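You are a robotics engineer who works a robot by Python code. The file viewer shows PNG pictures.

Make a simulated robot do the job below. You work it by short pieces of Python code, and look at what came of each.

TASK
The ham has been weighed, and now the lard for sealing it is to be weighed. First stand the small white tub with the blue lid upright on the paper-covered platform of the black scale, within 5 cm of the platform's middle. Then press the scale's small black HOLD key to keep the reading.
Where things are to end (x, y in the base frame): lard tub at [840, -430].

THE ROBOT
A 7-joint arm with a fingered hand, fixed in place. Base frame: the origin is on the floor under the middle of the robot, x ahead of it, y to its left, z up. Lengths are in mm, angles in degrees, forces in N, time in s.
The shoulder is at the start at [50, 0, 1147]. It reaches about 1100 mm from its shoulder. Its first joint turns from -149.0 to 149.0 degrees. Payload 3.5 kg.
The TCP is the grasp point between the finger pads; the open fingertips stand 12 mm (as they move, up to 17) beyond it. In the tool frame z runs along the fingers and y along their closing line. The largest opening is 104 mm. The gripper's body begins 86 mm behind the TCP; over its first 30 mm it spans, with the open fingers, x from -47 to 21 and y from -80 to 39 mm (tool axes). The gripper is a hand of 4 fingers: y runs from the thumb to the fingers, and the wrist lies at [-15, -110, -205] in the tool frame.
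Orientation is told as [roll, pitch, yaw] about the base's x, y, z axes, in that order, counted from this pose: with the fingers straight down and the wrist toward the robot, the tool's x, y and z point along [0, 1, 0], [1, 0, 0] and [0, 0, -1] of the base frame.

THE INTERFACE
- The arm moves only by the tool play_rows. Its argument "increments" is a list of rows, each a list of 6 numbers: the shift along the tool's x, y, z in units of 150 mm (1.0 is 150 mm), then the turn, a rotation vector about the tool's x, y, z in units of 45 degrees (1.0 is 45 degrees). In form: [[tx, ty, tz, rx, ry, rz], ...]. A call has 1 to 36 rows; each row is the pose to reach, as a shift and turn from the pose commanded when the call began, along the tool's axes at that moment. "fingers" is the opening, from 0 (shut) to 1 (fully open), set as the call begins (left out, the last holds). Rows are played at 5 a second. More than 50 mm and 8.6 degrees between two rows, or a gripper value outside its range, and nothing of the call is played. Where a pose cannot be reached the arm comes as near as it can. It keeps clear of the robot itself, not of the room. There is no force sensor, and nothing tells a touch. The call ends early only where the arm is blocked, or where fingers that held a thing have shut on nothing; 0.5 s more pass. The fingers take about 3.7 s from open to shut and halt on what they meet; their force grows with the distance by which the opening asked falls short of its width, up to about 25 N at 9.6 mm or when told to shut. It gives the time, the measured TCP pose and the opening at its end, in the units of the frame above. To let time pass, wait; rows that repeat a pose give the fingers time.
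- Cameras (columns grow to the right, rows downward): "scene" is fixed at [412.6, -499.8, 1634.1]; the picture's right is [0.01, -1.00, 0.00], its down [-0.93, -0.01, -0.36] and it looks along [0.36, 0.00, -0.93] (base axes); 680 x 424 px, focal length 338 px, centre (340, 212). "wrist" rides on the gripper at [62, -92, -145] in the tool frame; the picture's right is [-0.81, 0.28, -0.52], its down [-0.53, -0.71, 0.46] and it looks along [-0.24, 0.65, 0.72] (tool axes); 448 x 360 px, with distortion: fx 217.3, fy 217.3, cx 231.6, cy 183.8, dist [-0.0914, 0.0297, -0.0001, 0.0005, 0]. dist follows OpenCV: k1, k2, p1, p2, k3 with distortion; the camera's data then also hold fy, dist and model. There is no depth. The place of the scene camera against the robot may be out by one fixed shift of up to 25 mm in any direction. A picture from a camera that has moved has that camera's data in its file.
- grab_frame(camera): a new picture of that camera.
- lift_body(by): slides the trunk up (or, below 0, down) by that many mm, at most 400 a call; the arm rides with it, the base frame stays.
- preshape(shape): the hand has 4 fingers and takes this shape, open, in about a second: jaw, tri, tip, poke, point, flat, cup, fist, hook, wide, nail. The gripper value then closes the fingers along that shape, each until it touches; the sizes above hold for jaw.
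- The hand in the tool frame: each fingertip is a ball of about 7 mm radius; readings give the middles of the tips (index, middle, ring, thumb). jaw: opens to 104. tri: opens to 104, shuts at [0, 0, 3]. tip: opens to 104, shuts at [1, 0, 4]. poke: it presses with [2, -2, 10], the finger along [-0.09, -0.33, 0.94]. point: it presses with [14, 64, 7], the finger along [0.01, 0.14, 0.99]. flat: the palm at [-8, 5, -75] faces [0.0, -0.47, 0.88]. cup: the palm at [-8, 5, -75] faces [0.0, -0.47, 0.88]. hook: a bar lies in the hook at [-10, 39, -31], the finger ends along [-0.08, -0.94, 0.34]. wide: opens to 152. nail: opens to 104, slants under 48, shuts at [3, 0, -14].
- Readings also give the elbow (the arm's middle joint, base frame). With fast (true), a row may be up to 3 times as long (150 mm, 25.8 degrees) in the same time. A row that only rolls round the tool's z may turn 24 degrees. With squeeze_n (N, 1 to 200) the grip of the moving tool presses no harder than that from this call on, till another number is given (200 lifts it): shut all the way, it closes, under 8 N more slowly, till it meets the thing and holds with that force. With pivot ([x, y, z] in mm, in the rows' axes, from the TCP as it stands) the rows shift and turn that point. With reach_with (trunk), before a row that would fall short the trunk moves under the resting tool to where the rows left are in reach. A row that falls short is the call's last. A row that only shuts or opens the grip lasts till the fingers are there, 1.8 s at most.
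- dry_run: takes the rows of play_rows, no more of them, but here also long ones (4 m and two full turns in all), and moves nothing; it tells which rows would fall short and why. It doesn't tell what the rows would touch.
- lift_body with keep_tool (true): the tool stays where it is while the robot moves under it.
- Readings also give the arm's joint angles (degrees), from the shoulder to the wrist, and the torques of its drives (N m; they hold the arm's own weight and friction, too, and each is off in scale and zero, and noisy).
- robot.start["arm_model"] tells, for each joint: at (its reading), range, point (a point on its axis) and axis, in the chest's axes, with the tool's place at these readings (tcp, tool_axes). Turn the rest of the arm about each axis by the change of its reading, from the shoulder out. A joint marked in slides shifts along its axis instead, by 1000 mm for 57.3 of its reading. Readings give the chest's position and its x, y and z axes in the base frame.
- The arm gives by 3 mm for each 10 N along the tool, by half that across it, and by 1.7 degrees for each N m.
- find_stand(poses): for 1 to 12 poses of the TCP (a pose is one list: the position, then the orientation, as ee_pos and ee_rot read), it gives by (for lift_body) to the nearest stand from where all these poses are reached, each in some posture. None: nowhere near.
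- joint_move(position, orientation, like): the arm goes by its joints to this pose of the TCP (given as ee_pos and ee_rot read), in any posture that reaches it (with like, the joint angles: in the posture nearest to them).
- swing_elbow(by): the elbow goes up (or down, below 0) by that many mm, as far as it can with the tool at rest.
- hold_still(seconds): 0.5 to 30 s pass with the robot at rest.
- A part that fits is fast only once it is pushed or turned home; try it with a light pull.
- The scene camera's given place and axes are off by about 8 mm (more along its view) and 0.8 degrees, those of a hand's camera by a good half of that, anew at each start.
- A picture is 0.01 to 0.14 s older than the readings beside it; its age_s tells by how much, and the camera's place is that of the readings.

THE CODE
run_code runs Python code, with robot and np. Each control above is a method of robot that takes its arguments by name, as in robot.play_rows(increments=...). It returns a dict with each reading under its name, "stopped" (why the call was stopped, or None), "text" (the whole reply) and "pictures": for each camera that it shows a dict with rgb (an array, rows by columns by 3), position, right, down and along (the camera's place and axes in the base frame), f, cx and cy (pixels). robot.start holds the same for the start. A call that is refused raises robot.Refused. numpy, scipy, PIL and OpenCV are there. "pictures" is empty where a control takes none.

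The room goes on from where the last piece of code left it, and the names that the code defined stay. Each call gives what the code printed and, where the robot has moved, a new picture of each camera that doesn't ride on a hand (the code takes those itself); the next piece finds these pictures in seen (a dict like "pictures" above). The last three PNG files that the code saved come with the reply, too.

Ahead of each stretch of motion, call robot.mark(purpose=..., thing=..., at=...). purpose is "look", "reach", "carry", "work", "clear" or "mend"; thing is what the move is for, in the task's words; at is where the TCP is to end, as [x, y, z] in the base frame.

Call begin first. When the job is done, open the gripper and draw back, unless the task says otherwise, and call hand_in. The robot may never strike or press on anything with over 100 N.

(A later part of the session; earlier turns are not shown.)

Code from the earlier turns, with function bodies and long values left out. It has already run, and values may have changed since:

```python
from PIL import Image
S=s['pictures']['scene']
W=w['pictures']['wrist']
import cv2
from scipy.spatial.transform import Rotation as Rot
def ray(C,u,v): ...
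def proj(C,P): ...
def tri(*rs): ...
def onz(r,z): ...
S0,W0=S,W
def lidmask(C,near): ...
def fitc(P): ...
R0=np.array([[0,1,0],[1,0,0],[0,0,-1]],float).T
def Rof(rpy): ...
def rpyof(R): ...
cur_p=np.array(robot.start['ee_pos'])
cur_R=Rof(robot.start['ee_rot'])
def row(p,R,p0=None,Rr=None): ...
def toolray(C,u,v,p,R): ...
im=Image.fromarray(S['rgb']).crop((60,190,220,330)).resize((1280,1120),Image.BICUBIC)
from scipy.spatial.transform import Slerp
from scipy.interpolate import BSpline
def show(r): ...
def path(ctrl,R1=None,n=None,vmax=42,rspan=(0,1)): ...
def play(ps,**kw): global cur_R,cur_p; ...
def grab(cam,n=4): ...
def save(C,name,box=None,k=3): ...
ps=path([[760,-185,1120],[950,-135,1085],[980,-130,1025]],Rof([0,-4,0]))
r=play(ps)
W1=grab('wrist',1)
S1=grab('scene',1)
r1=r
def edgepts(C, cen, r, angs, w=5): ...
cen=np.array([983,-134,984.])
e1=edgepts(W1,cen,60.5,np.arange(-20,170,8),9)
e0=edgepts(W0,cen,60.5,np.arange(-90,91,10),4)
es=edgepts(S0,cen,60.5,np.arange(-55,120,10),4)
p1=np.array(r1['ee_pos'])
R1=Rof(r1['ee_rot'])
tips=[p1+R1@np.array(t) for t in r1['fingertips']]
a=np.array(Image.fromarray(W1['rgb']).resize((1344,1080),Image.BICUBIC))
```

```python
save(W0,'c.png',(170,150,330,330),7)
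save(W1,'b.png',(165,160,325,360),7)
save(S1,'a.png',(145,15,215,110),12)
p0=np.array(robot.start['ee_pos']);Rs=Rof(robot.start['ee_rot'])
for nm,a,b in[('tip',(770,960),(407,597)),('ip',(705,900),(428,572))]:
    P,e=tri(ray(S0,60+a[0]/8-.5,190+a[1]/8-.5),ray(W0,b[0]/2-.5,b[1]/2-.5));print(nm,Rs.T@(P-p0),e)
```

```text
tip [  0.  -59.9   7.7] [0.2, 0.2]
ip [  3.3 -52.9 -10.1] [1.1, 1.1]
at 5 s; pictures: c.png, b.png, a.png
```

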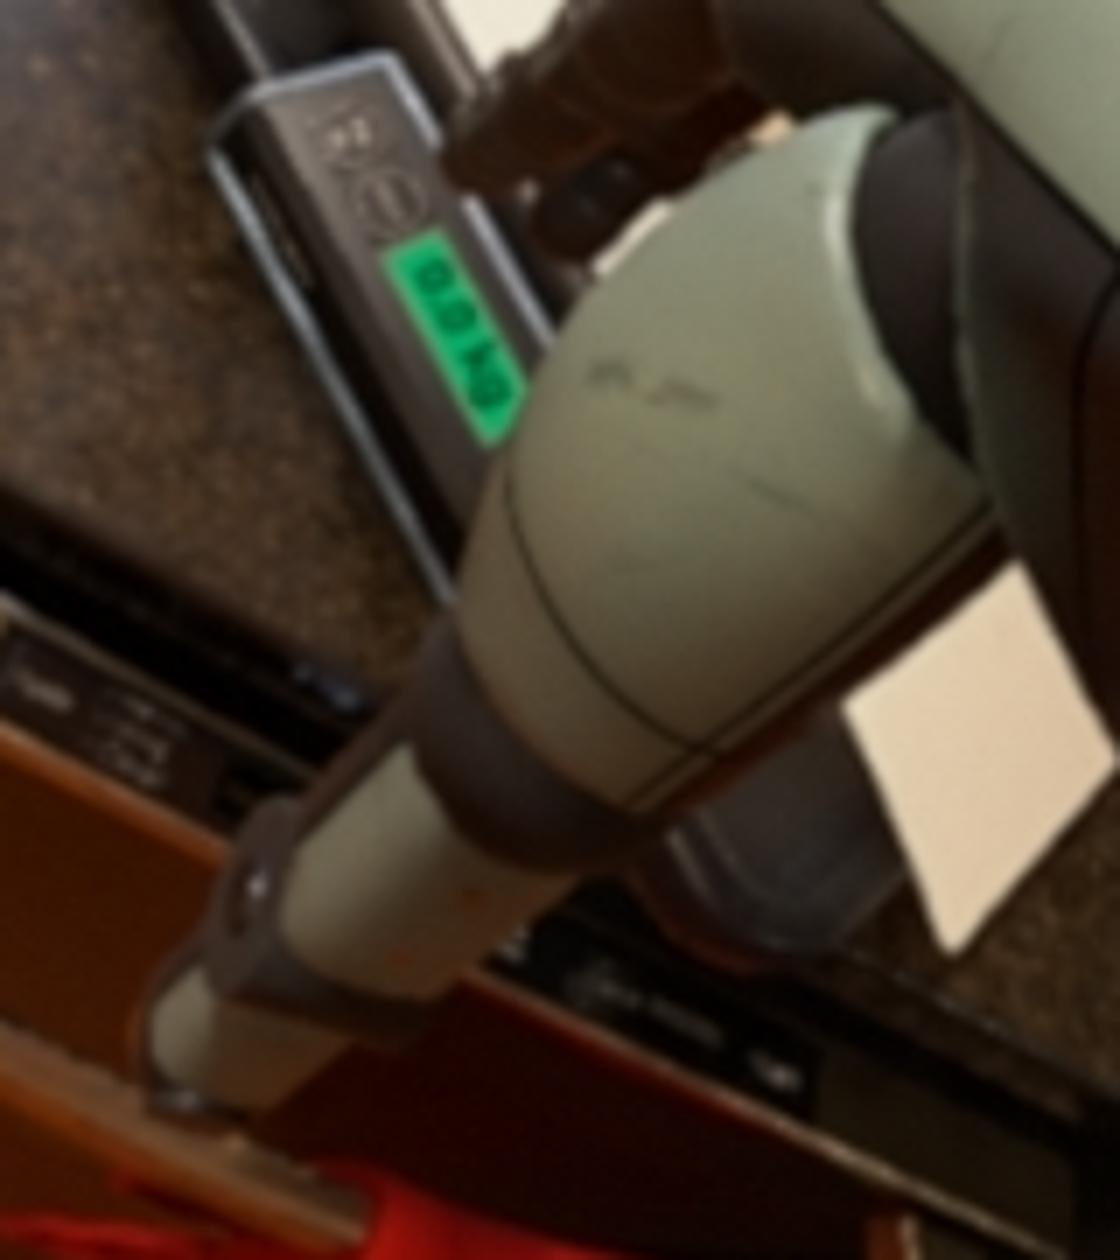

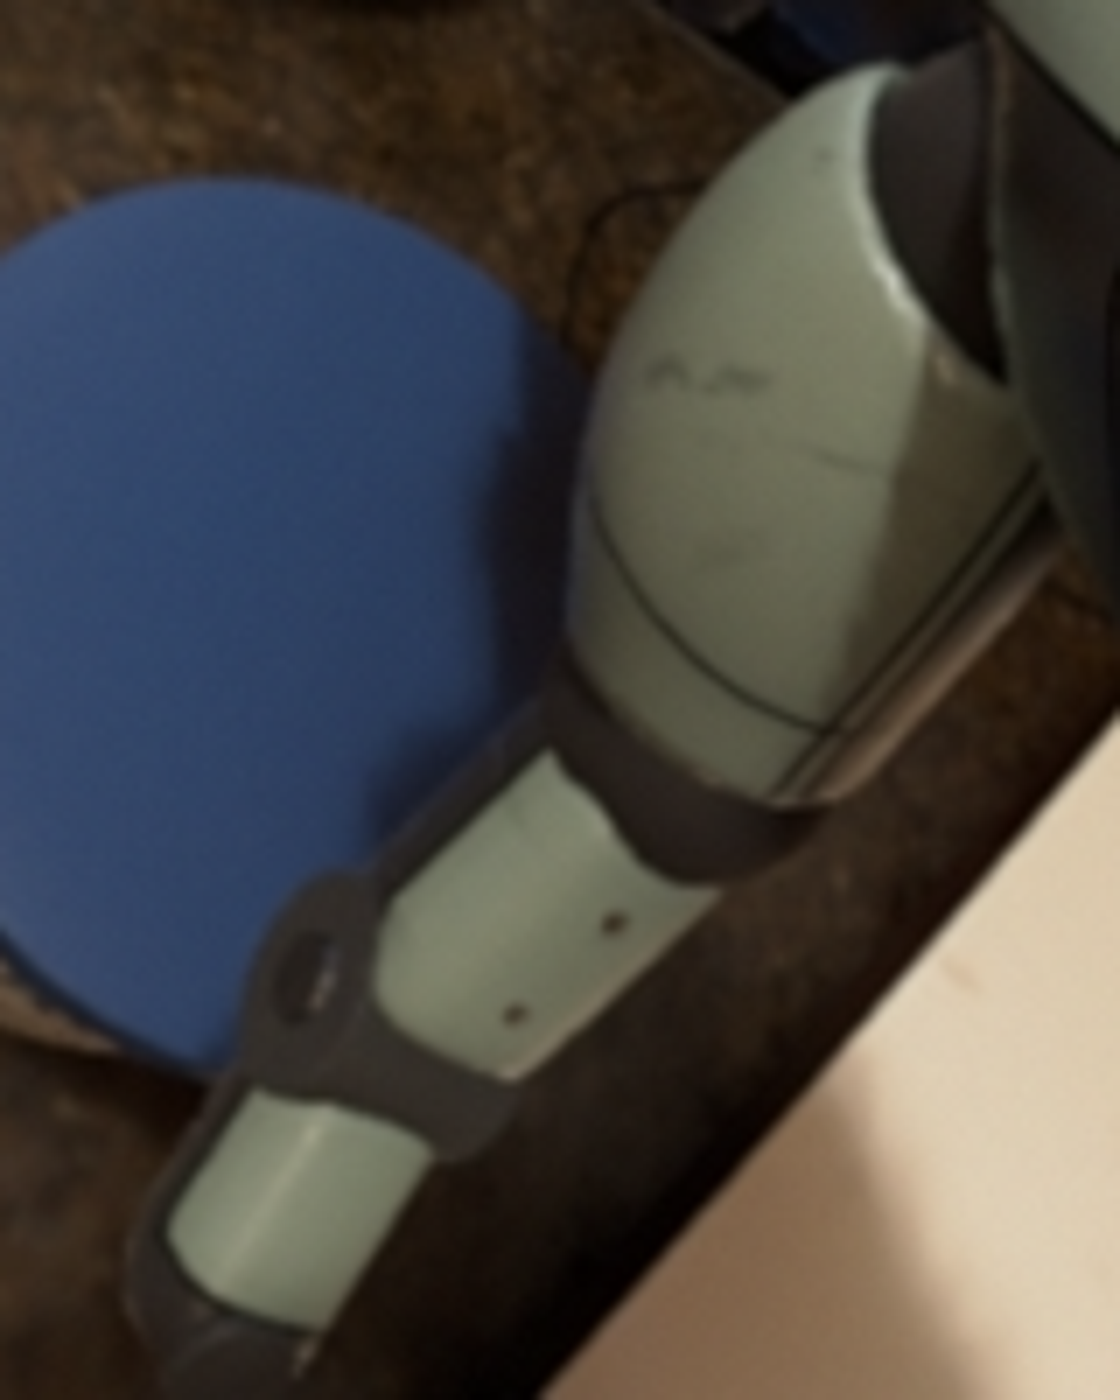

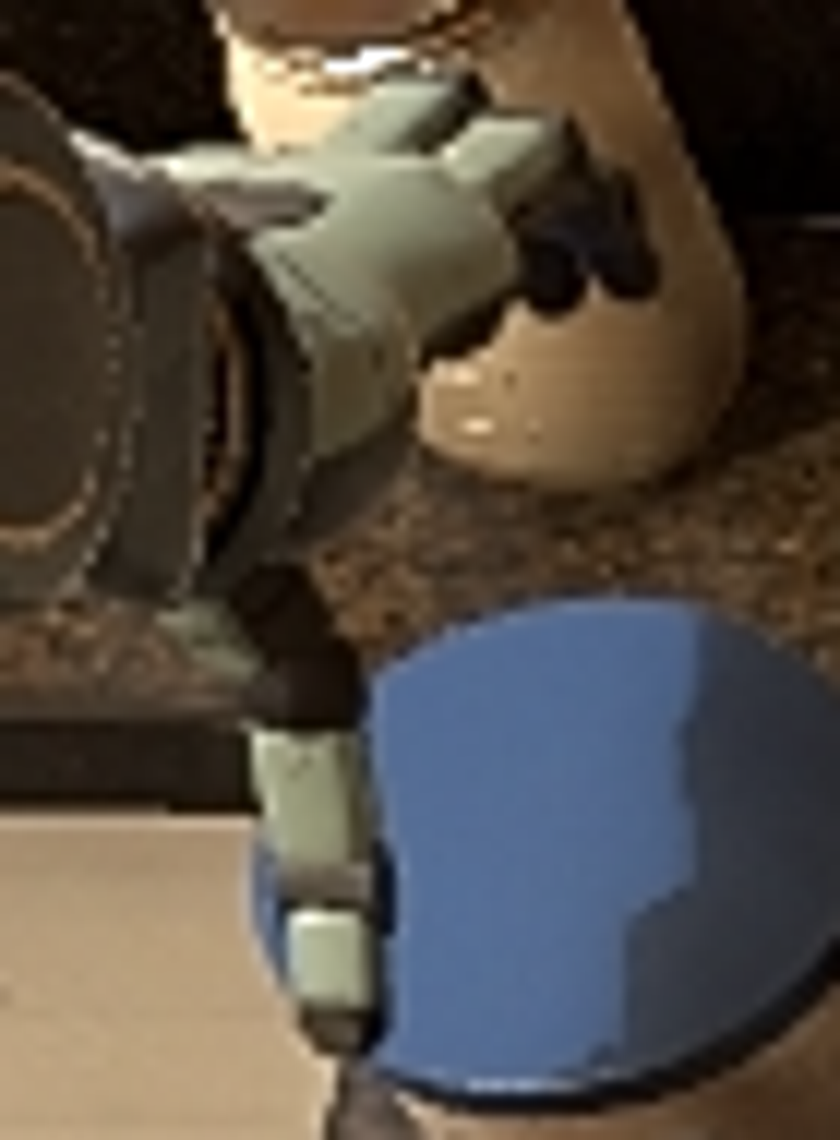

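```python
ps=path([[974,-127,1000],[973,-126,974],[968,-126,969],[961.5,-126,969]],Rof([0,10,0]),n=8,rspan=(0,0.7))
for p,R in ps: print(p,p+R@np.array([-11,82.5,-14]),p+R@np.array([0,-65,-26]))
d=robot.dry_run(increments=[row(p,R) for p,R in ps])['text'];print(d)
if d.startswith('every'):
    robot.mark(purpose='reach',thing='lard tub',at=[961.5,-126,969])
    r2=play(ps)
    W2=grab('wrist',1);S2=grab('scene',1)
    save(W2,'c.png');save(S2,'a.png',(130,20,260,140),8)
```

```text
[ 979.4 -129.7 1022.4] [1061.  -140.7 1040.9] [ 913.1 -129.7 1044.8]
[ 977.8 -128.9 1015.4] [1060.1 -139.9 1030.7] [ 912.4 -128.9 1040.4]
[ 975.9 -127.9 1005.6] [1058.9 -138.9 1016.2] [ 912.  -127.9 1034.2]
[ 974.1 -127.   994.1] [1057.6 -138.   999.4] [ 912.2 -127.  1026.8]
[ 972.6 -126.4  982.7] [1056.2 -137.4  982.6] [ 912.9 -126.4 1019.2]
[ 970.  -126.1  973. ] [1053.6 -137.1  972.4] [ 910.5 -126.1 1009.9]
[ 964.2 -126.   969.2] [1047.9 -137.   968.6] [ 904.7 -126.  1006.1]
[ 961.5 -126.   969. ] [1045.2 -137.   968.5] [ 902.  -126.  1005.9]
every row is in reach
fingertips at the last pose, as now bent (base frame): [[1046.0, -119.0, 970.0], [1047.0, -136.0, 968.0], [1047.0, -153.0, 972.0], [883.0, -125.0, 999.0]]
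{'stopped': None, 'time_s': 7.3, 'ee_pos': [963.7, -125.6, 968.3], 'ee_rot': [-0.3, 9.9, -0.3], 'grip_width': 151.6, 'fingertips': [[6.2, 83.3, -14.3], [-10.2, 82.6, -14.5], [-28.2, 83.4, -17.7], [0.5, -83.4, -14.6]], 'joint angles': [9.4, 93.0, 13.0, 13.0, 4.3, -66.3, -10.1], 'joint torques': [0.4, 24.55, -0.26, -2.47, 0.28, 0.27, 0.01]}
at 7 s; pictures: scene, c.png, a.png
```

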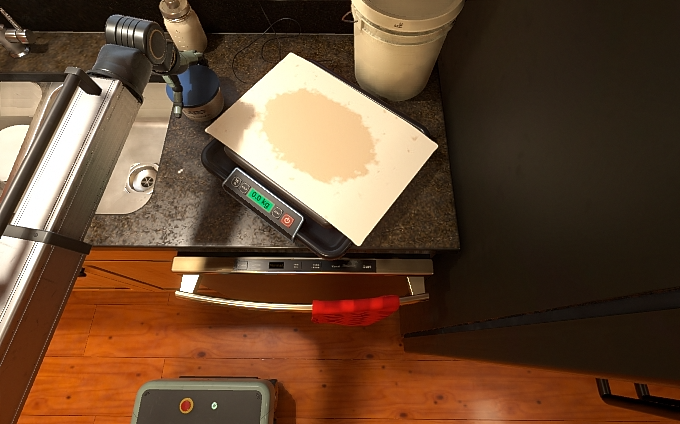

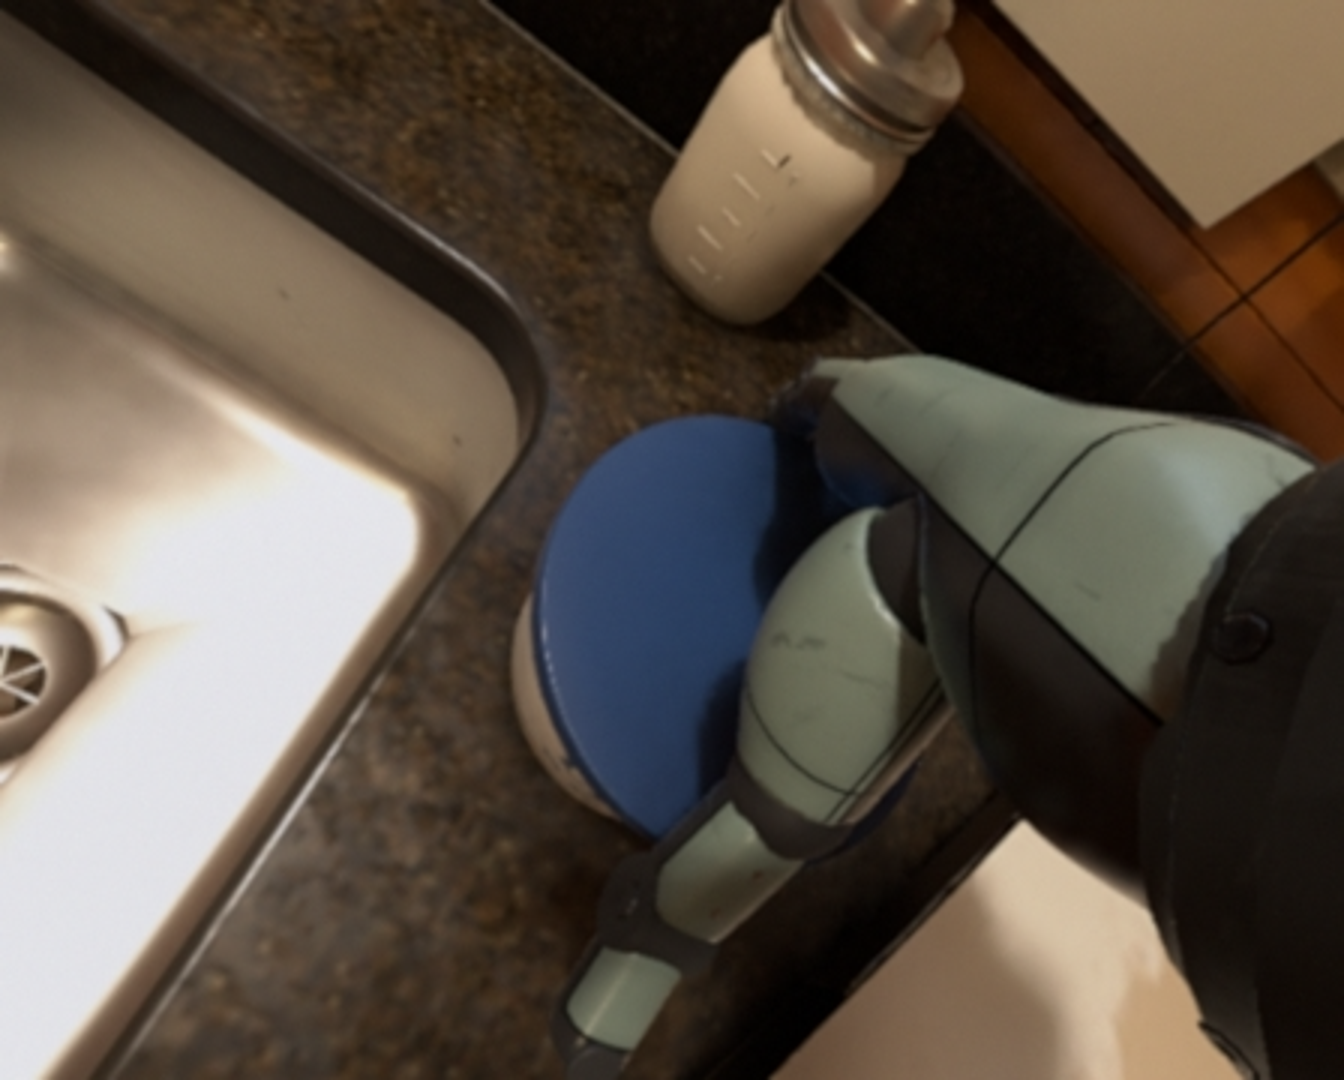

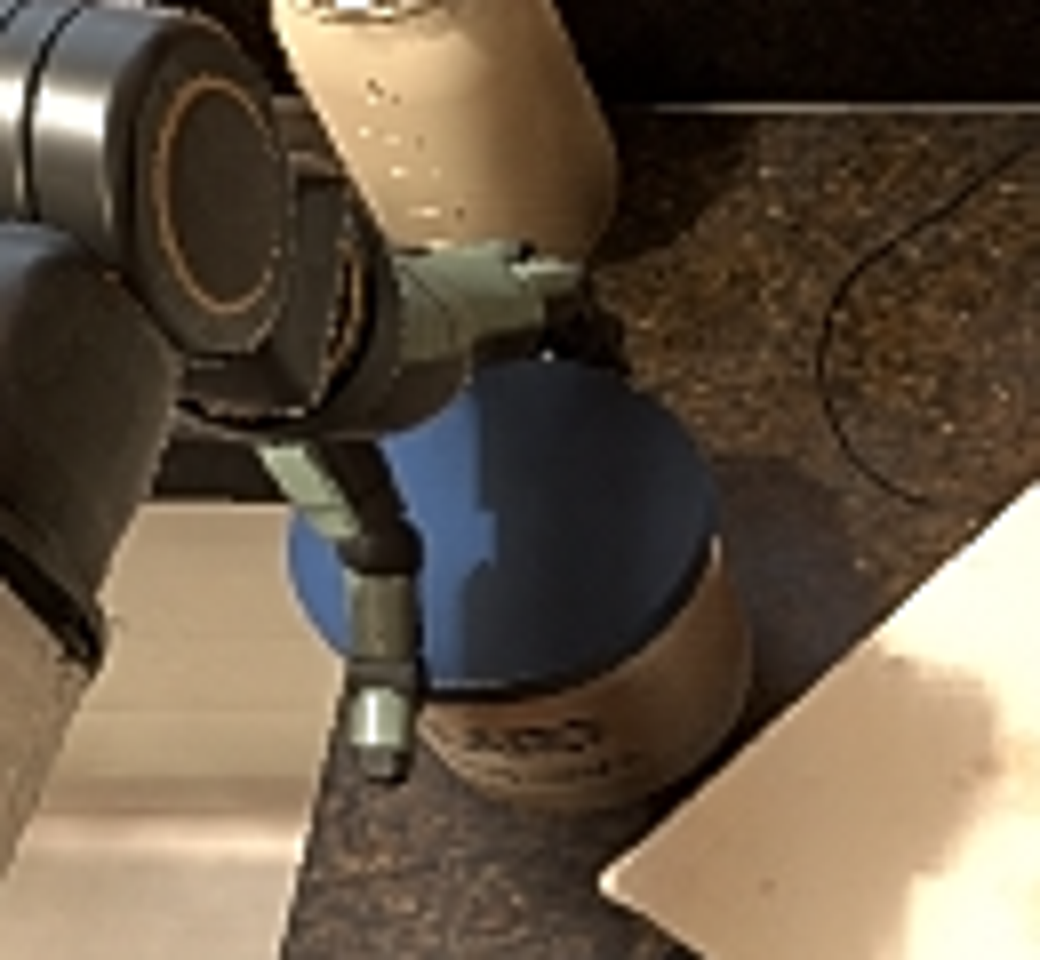

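```python
cen=np.array([978,-131,986.])
e2=edgepts(W2,cen,61,np.arange(25,165,8),9)
for z in(980,985,990): print(z,fitc(np.array([onz(ray(W2,*p),z) for p in e2])))
r3=play([(cur_p,cur_R)],fingers=0.0,squeeze_n=22)
W3=grab('wrist',1);S3=grab('scene',1)
save(W3,'c.png');save(S3,'a.png',(130,20,260,140),8)
print(robot.grab_frame(camera='scene')['text'])
```

```text
980 (array([ 982.5, -134.5]), np.float64(65.6), np.float64(0.31))
985 (array([ 979.6, -132.1]), np.float64(63.3), np.float64(0.3))
990 (array([ 976.7, -129.6]), np.float64(61.1), np.float64(0.29))
{'stopped': None, 'time_s': 11.6, 'ee_pos': [963.6, -125.5, 968.8], 'ee_rot': [-0.3, 9.5, -0.2], 'grip_width': 132.4, 'fingertips': [[6.3, 73.0, -9.7], [-10.4, 69.2, -3.9], [-28.7, 72.2, -9.1], [0.1, -59.2, -0.1]], 'joint angles': [9.4, 93.0, 12.9, 12.9, 4.5, -65.8, -10.2], 'joint torques': [0.78, 22.9, -0.68, -3.03, 0.2, -0.2, -0.01]}
taken
at 12 s; pictures: scene, c.png, a.png
```

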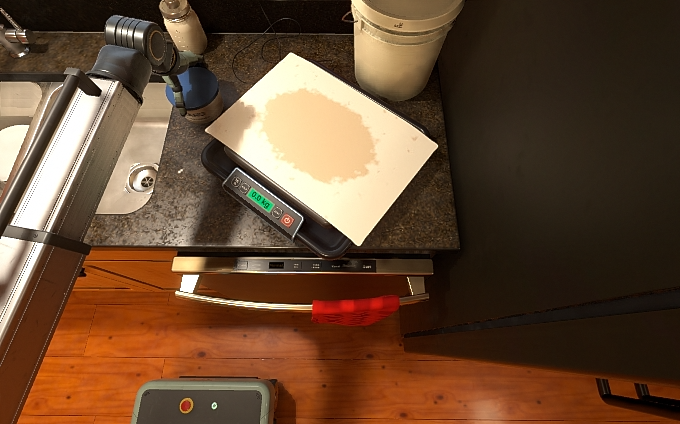

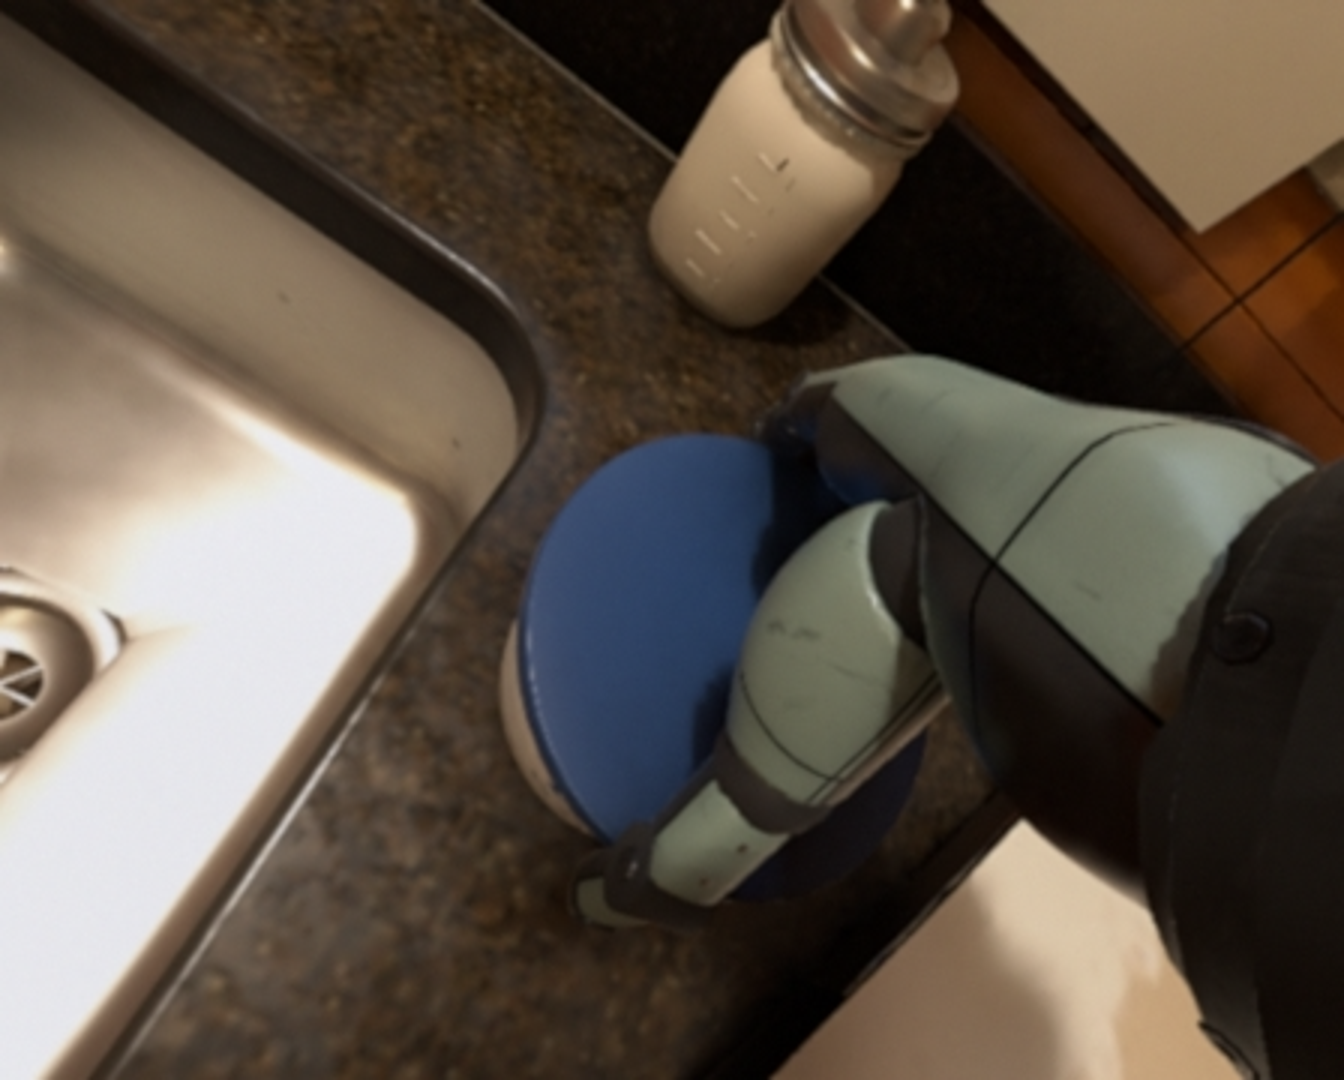

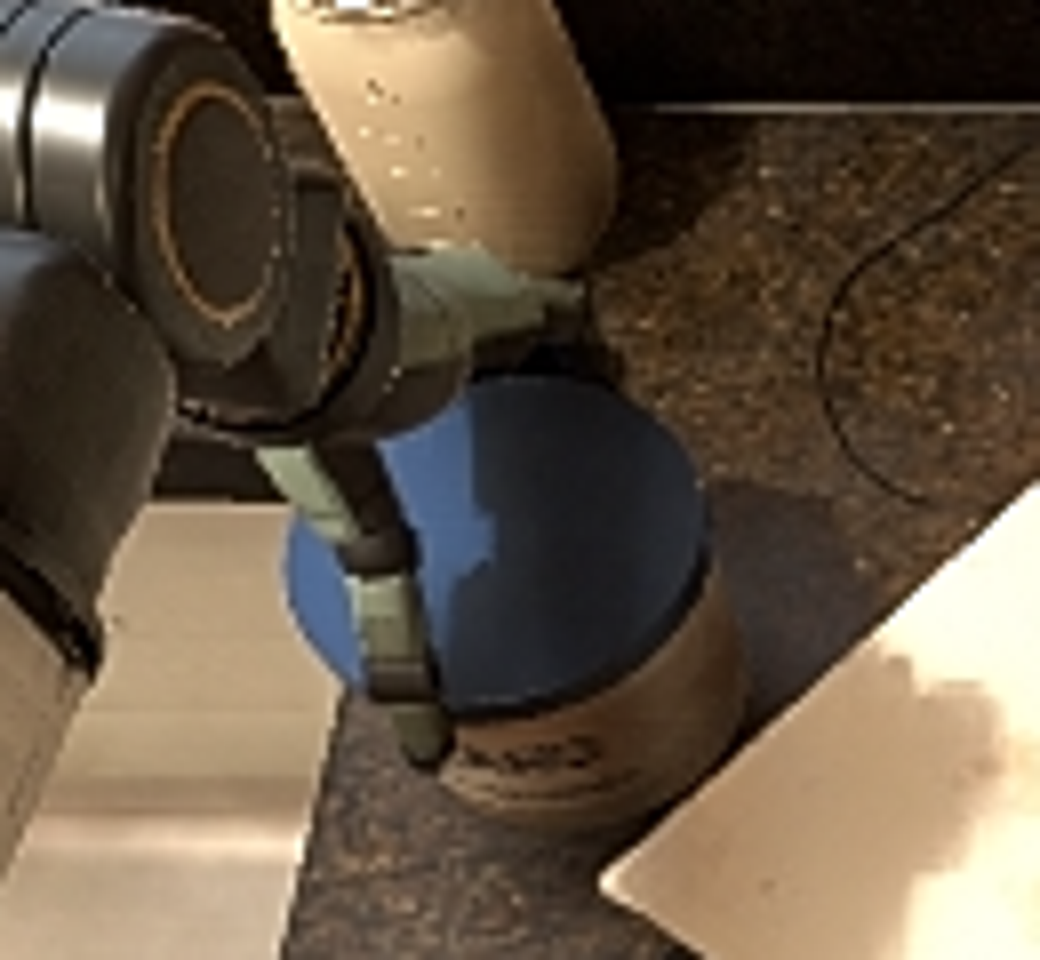

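```python
def plane(C,a,b):
    o,d1=ray(C,*a);_,d2=ray(C,*b);n=np.cross(d1,d2);return o,n/np.linalg.norm(n)
def hit(r,pl):
    o,d=r;return o+d*((pl[0]-o)@pl[1])/(d@pl[1])
plS=plane(S0,(140+260/4-.5,30+400/4-.5),(140+602/4-.5,30+89/4-.5))
plW=plane(W0,(170+275/7-.5,45+474/7-.5),(170+768/7-.5,45+464/7-.5))
for C,pp in((W1,[(728,1078),(988,772)]),(W2,[(773,1078),(1023,822)])):
    for u,v in pp: print('paper edge',hit(ray(C,u/3-.5,v/3-.5),plS),hit(ray(C,u/3-.5,v/3-.5),plW))
e3=edgepts(W3,np.array([969,-129.5,990]),61,np.arange(25,150,8),7)
print(fitc(np.array([onz(ray(W3,*p),989) for p in e3])))
for z in (905,910,915,920):
    print('base',z,fitc(np.array([onz(ray(S0,155+u/12-.5,55+v/12-.5),z) for u,v in [(400,750),(460,785),(550,800),(650,785),(740,730),(800,655),(825,590)]])),
      [round(np.linalg.norm(onz(ray(W1,u/3-.5,v/3-.5),z)[:2]-[978,-130]),1) for u,v in[(414,790),(430,858),(480,912)]])
robot.mark(purpose='carry',thing='lard tub',at=[835,-428,1020])
r4=play(path([cur_p+[0,0,25]],n=4))
W4=grab('wrist',1);S4=grab('scene',1)
save(W4,'c.png');save(S4,'a.png',(130,20,260,140),8)
```

```text
paper edge [ 902.1 -202.4  965.3] [ 901.5 -199.   970.3]
paper edge [1062.  -326.4  966.3] [1057.9 -320.5  970.8]
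paper edge [ 881.7 -186.4  964.9] [ 882.2 -182.9  969.3]
paper edge [ 979.3 -262.   965.5] [ 977.2 -256.9  969.6]
(array([ 969.8, -131.3]), np.float64(62.4), np.float64(0.15))
base 905 (array([ 987.7, -132.6]), np.float64(52.0), np.float64(0.48)) [np.float64(48.5), np.float64(48.5), np.float64(49.7)]
base 910 (array([ 983.7, -135.1]), np.float64(51.6), np.float64(0.47)) [np.float64(49.5), np.float64(49.8), np.float64(50.7)]
base 915 (array([ 979.8, -137.7]), np.float64(51.3), np.float64(0.47)) [np.float64(50.6), np.float64(51.1), np.float64(51.7)]
base 920 (array([ 975.8, -140.2]), np.float64(50.9), np.float64(0.47)) [np.float64(51.6), np.float64(52.4), np.float64(52.8)]
{'stopped': None, 'time_s': 13.8, 'ee_pos': [962.7, -126.4, 995.4], 'ee_rot': [-0.2, 10.1, -0.2], 'grip_width': 128.9, 'fingertips': [[5.7, 72.7, -7.9], [-10.4, 68.1, -2.5], [-28.2, 72.7, -8.2], [1.8, -59.0, -0.3]], 'joint angles': [9.5, 94.7, 13.0, 13.0, 4.4, -68.1, -10.0], 'joint torques': [0.04, 29.99, 3.21, 0.24, 0.41, 0.89, 0.04]}
at 14 s; pictures: scene, c.png, a.png
```

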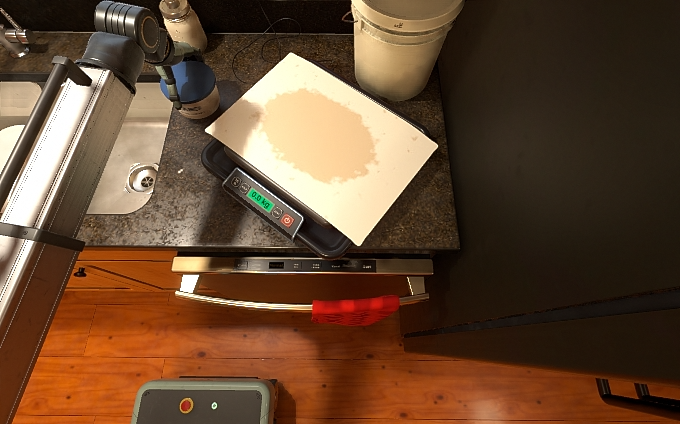

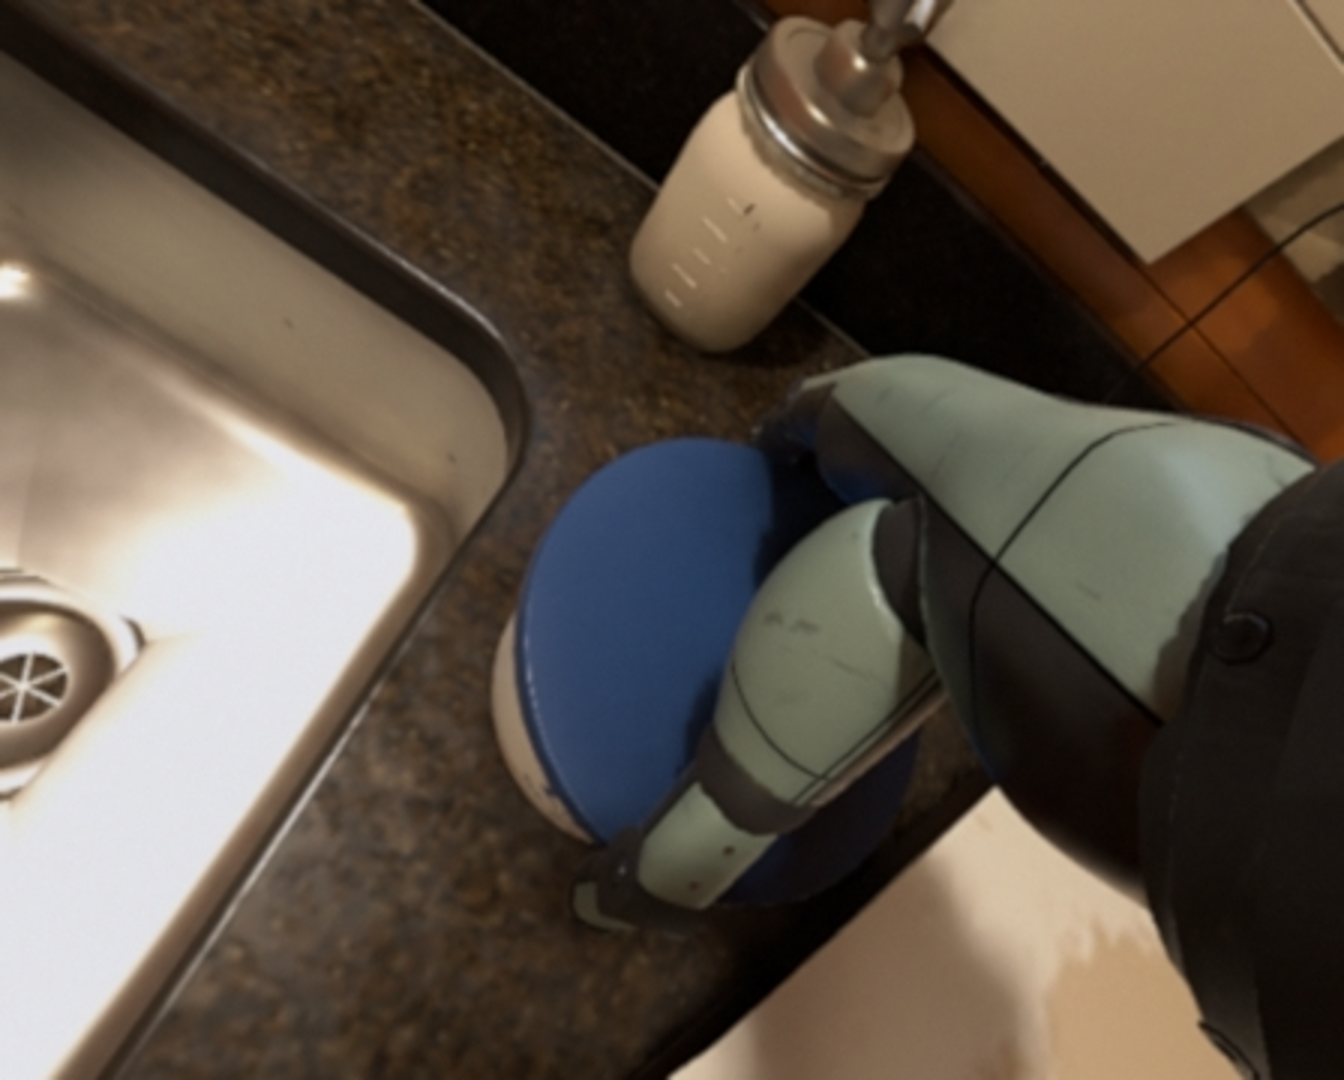

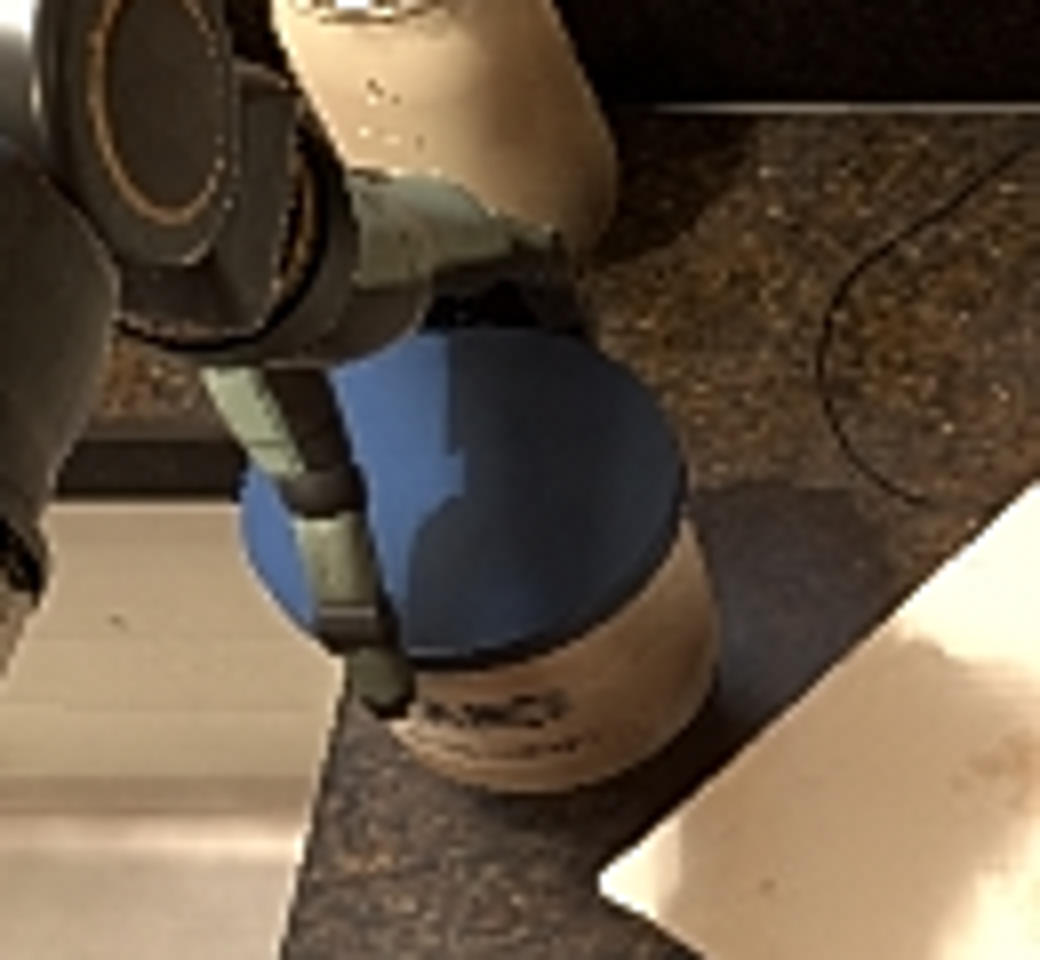

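```python
ps=path([[960,-127,1050],[950,-150,1072],[890,-300,1075],[836,-420,1068],[834,-424,1029]],Rof([0,10,-20]),vmax=36,rspan=(0.1,0.9))
print(np.array([p for p,R in ps]))
d=robot.dry_run(increments=[row(p,R) for p,R in ps])['text'];print(d)
if d.startswith('every'):
    robot.mark(purpose='carry',thing='lard tub',at=[834,-424,1022])
    r5=play(ps)
    W5=grab('wrist',1);S5=grab('scene',1)
    save(W5,'c.png');save(S5,'a.png',(200,50,400,260),6)
```

```text
[[ 961.4 -126.1  997.9]
 [ 961.  -126.6 1009. ]
 [ 959.8 -128.5 1026.2]
 [ 956.6 -135.3 1047.4]
 [ 948.4 -154.8 1063.2]
 [ 937.2 -182.2 1069.1]
 [ 925.  -212.4 1071.9]
 [ 912.1 -243.9 1073. ]
 [ 898.8 -275.9 1073.2]
 [ 885.5 -307.3 1072.7]
 [ 872.6 -337.3 1071.5]
 [ 860.5 -364.9 1068.8]
 [ 849.8 -389.  1063.5]
 [ 841.3 -408.  1054.7]
 [ 836.1 -419.4 1043. ]
 [ 834.3 -423.4 1032.9]
 [ 834.  -424.  1029. ]]
every row is in reach
fingertips at the last pose, as now bent (base frame): [[906.0, -443.0, 1025.0], [895.0, -457.0, 1021.0], [894.0, -475.0, 1025.0], [781.0, -403.0, 1040.0]]
{'stopped': None, 'time_s': 17.9, 'ee_pos': [834.9, -421.8, 1034.1], 'ee_rot': [-0.2, 9.6, -19.9], 'grip_width': 129.1, 'fingertips': [[5.7, 72.7, -7.9], [-11.0, 68.2, -3.0], [-27.2, 72.2, -7.5], [0.6, -59.1, 0.8]], 'joint angles': [30.1, 97.5, 12.3, 12.3, 4.9, -70.5, -10.9], 'joint torques': [1.47, 21.23, 5.27, 1.73, -0.12, 0.46, 0.01]}
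at 18 s; pictures: scene, c.png, a.png
```

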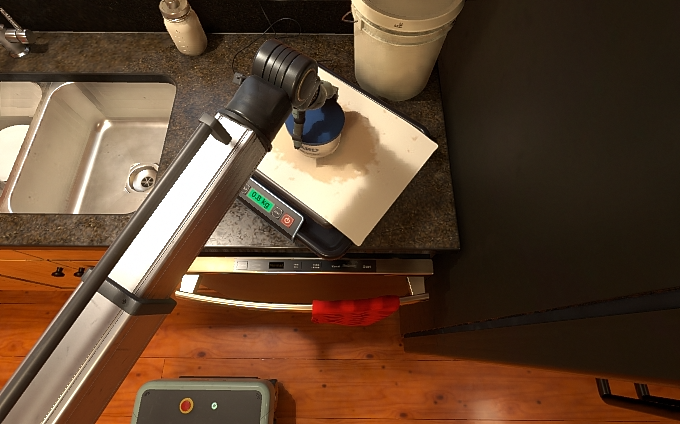

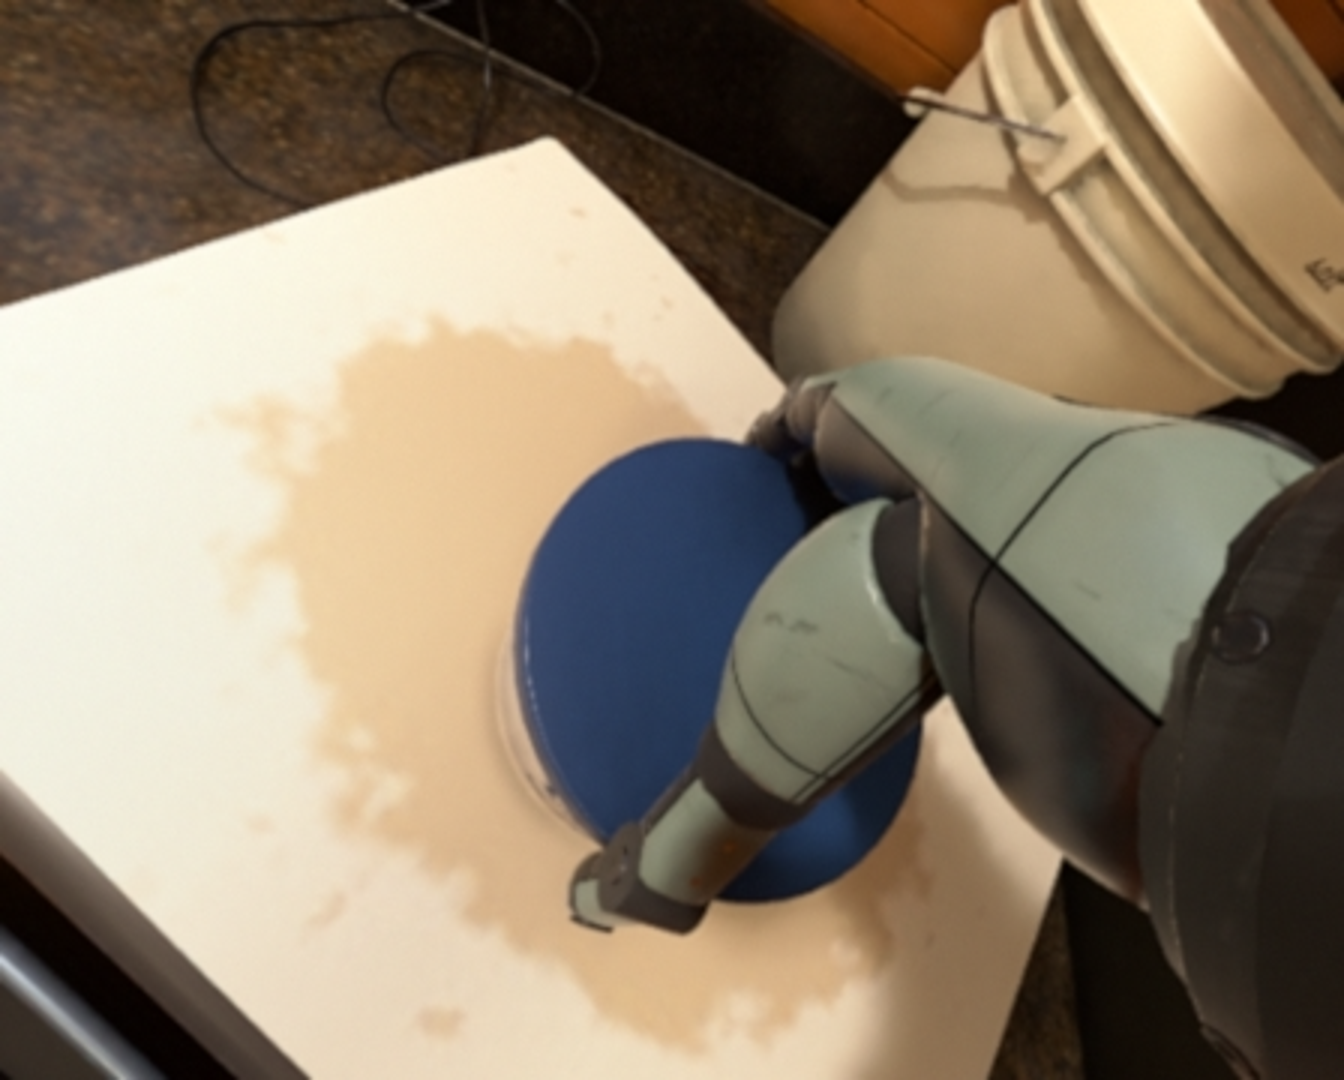

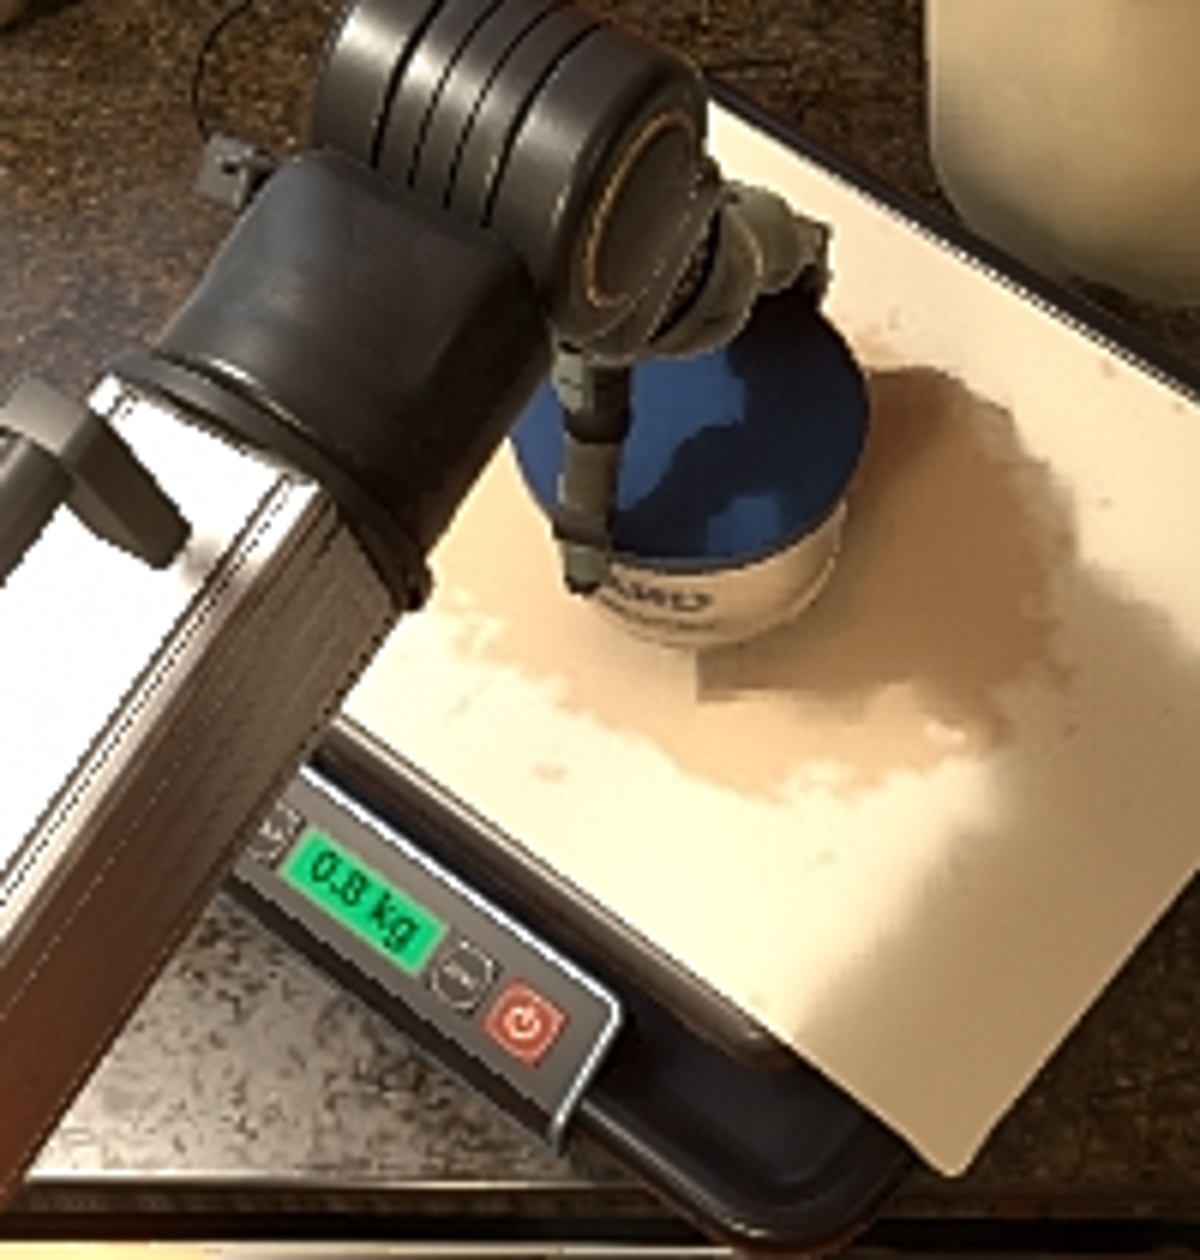

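```python
ps=path([[839,-426,1070],[832,-415,1100],[765,-335,1095],[718,-274,1025]],Rof([0,-20,-25]),vmax=42,rspan=(0.15,1))
for p,R in ps: print(p,p+R@np.array([-11,82.5,-14]),p+R@np.array([0,-83,-15]))
d=robot.dry_run(increments=[row(p,R) for p,R in ps])['text'];print(d)
if d.startswith('every'):
    robot.mark(purpose='clear',thing='lard tub',at=[834,-424,1031])
    r=play([(cur_p+[0,0,2],cur_R)],fingers=1.0)
    if r['grip_width']>146:
        robot.mark(purpose='reach',thing='HOLD key',at=[718,-274,1025])
        r6=play(ps)
        W6=grab('wrist',1);S6=grab('scene',1)
        save(W6,'c.png');save(S6,'a.png',(200,50,400,260),6)
```

```text
[ 834.8 -424.3 1036.2] [ 909.7 -463.2 1035.6] [ 760.5 -397.2 1065.4]
[ 836.1 -423.9 1055.7] [ 910.9 -462.8 1055.2] [ 761.7 -396.8 1084.9]
[ 830.5 -414.8 1081.7] [ 905.1 -454.3 1084.6] [ 755.3 -386.9 1107.7]
[ 810.1 -389.3 1093. ] [ 883.6 -429.6 1102.8] [ 733.5 -359.6 1112.1]
[ 786.1 -360.  1090.2] [ 857.9 -400.8 1107.7] [ 708.7 -328.6 1101.8]
[ 763.6 -332.1 1077.2] [ 833.  -373.3 1102.1] [ 686.  -299.3 1081.2]
[ 744.8 -308.4 1059.6] [ 811.4 -349.6 1091. ] [ 667.6 -274.5 1056.5]
[ 730.5 -290.1 1042.4] [ 794.5 -331.1 1079.1] [ 654.1 -255.5 1033.5]
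[ 721.3 -278.3 1029.8] [ 783.3 -319.1 1069.9] [ 645.6 -243.3 1017. ]
[ 718. -274. 1025.] [ 779.3 -314.7 1066.4] [ 642.7 -238.9 1010.7]
every row is in reach
fingertips at the last pose, as now bent (base frame): [[782.0, -296.0, 1058.0], [773.0, -311.0, 1052.0], [767.0, -325.0, 1058.0], [669.0, -250.0, 1006.0]]
{'stopped': None, 'time_s': 19.6, 'ee_pos': [836.3, -423.4, 1032.9], 'ee_rot': [-0.1, 10.1, -19.9], 'grip_width': 151.9, 'fingertips': [[5.3, 82.3, -13.6], [-10.5, 82.0, -12.8], [-26.5, 84.4, -17.3], [0.4, -84.4, -14.9]], 'joint angles': [30.1, 97.5, 12.3, 12.3, 4.8, -71.0, -10.7], 'joint torques': [-0.57, 23.96, 4.35, 0.99, 0.34, 0.67, 0.05]}
{'stopped': None, 'time_s': 23.0, 'ee_pos': [718.2, -273.6, 1025.4], 'ee_rot': [0.0, -19.9, -24.9], 'grip_width': 151.9, 'fingertips': [[5.3, 82.3, -13.6], [-10.5, 82.0, -12.8], [-26.5, 84.4, -17.3], [0.4, -84.4, -14.9]], 'joint angles': [23.0, 93.5, 4.3, 4.3, -2.6, -36.6, 3.1], 'joint torques': [0.13, 16.3, 2.12, -0.43, 0.3, 1.09, 0.0]}
at 23 s; pictures: scene, c.png, a.png
```

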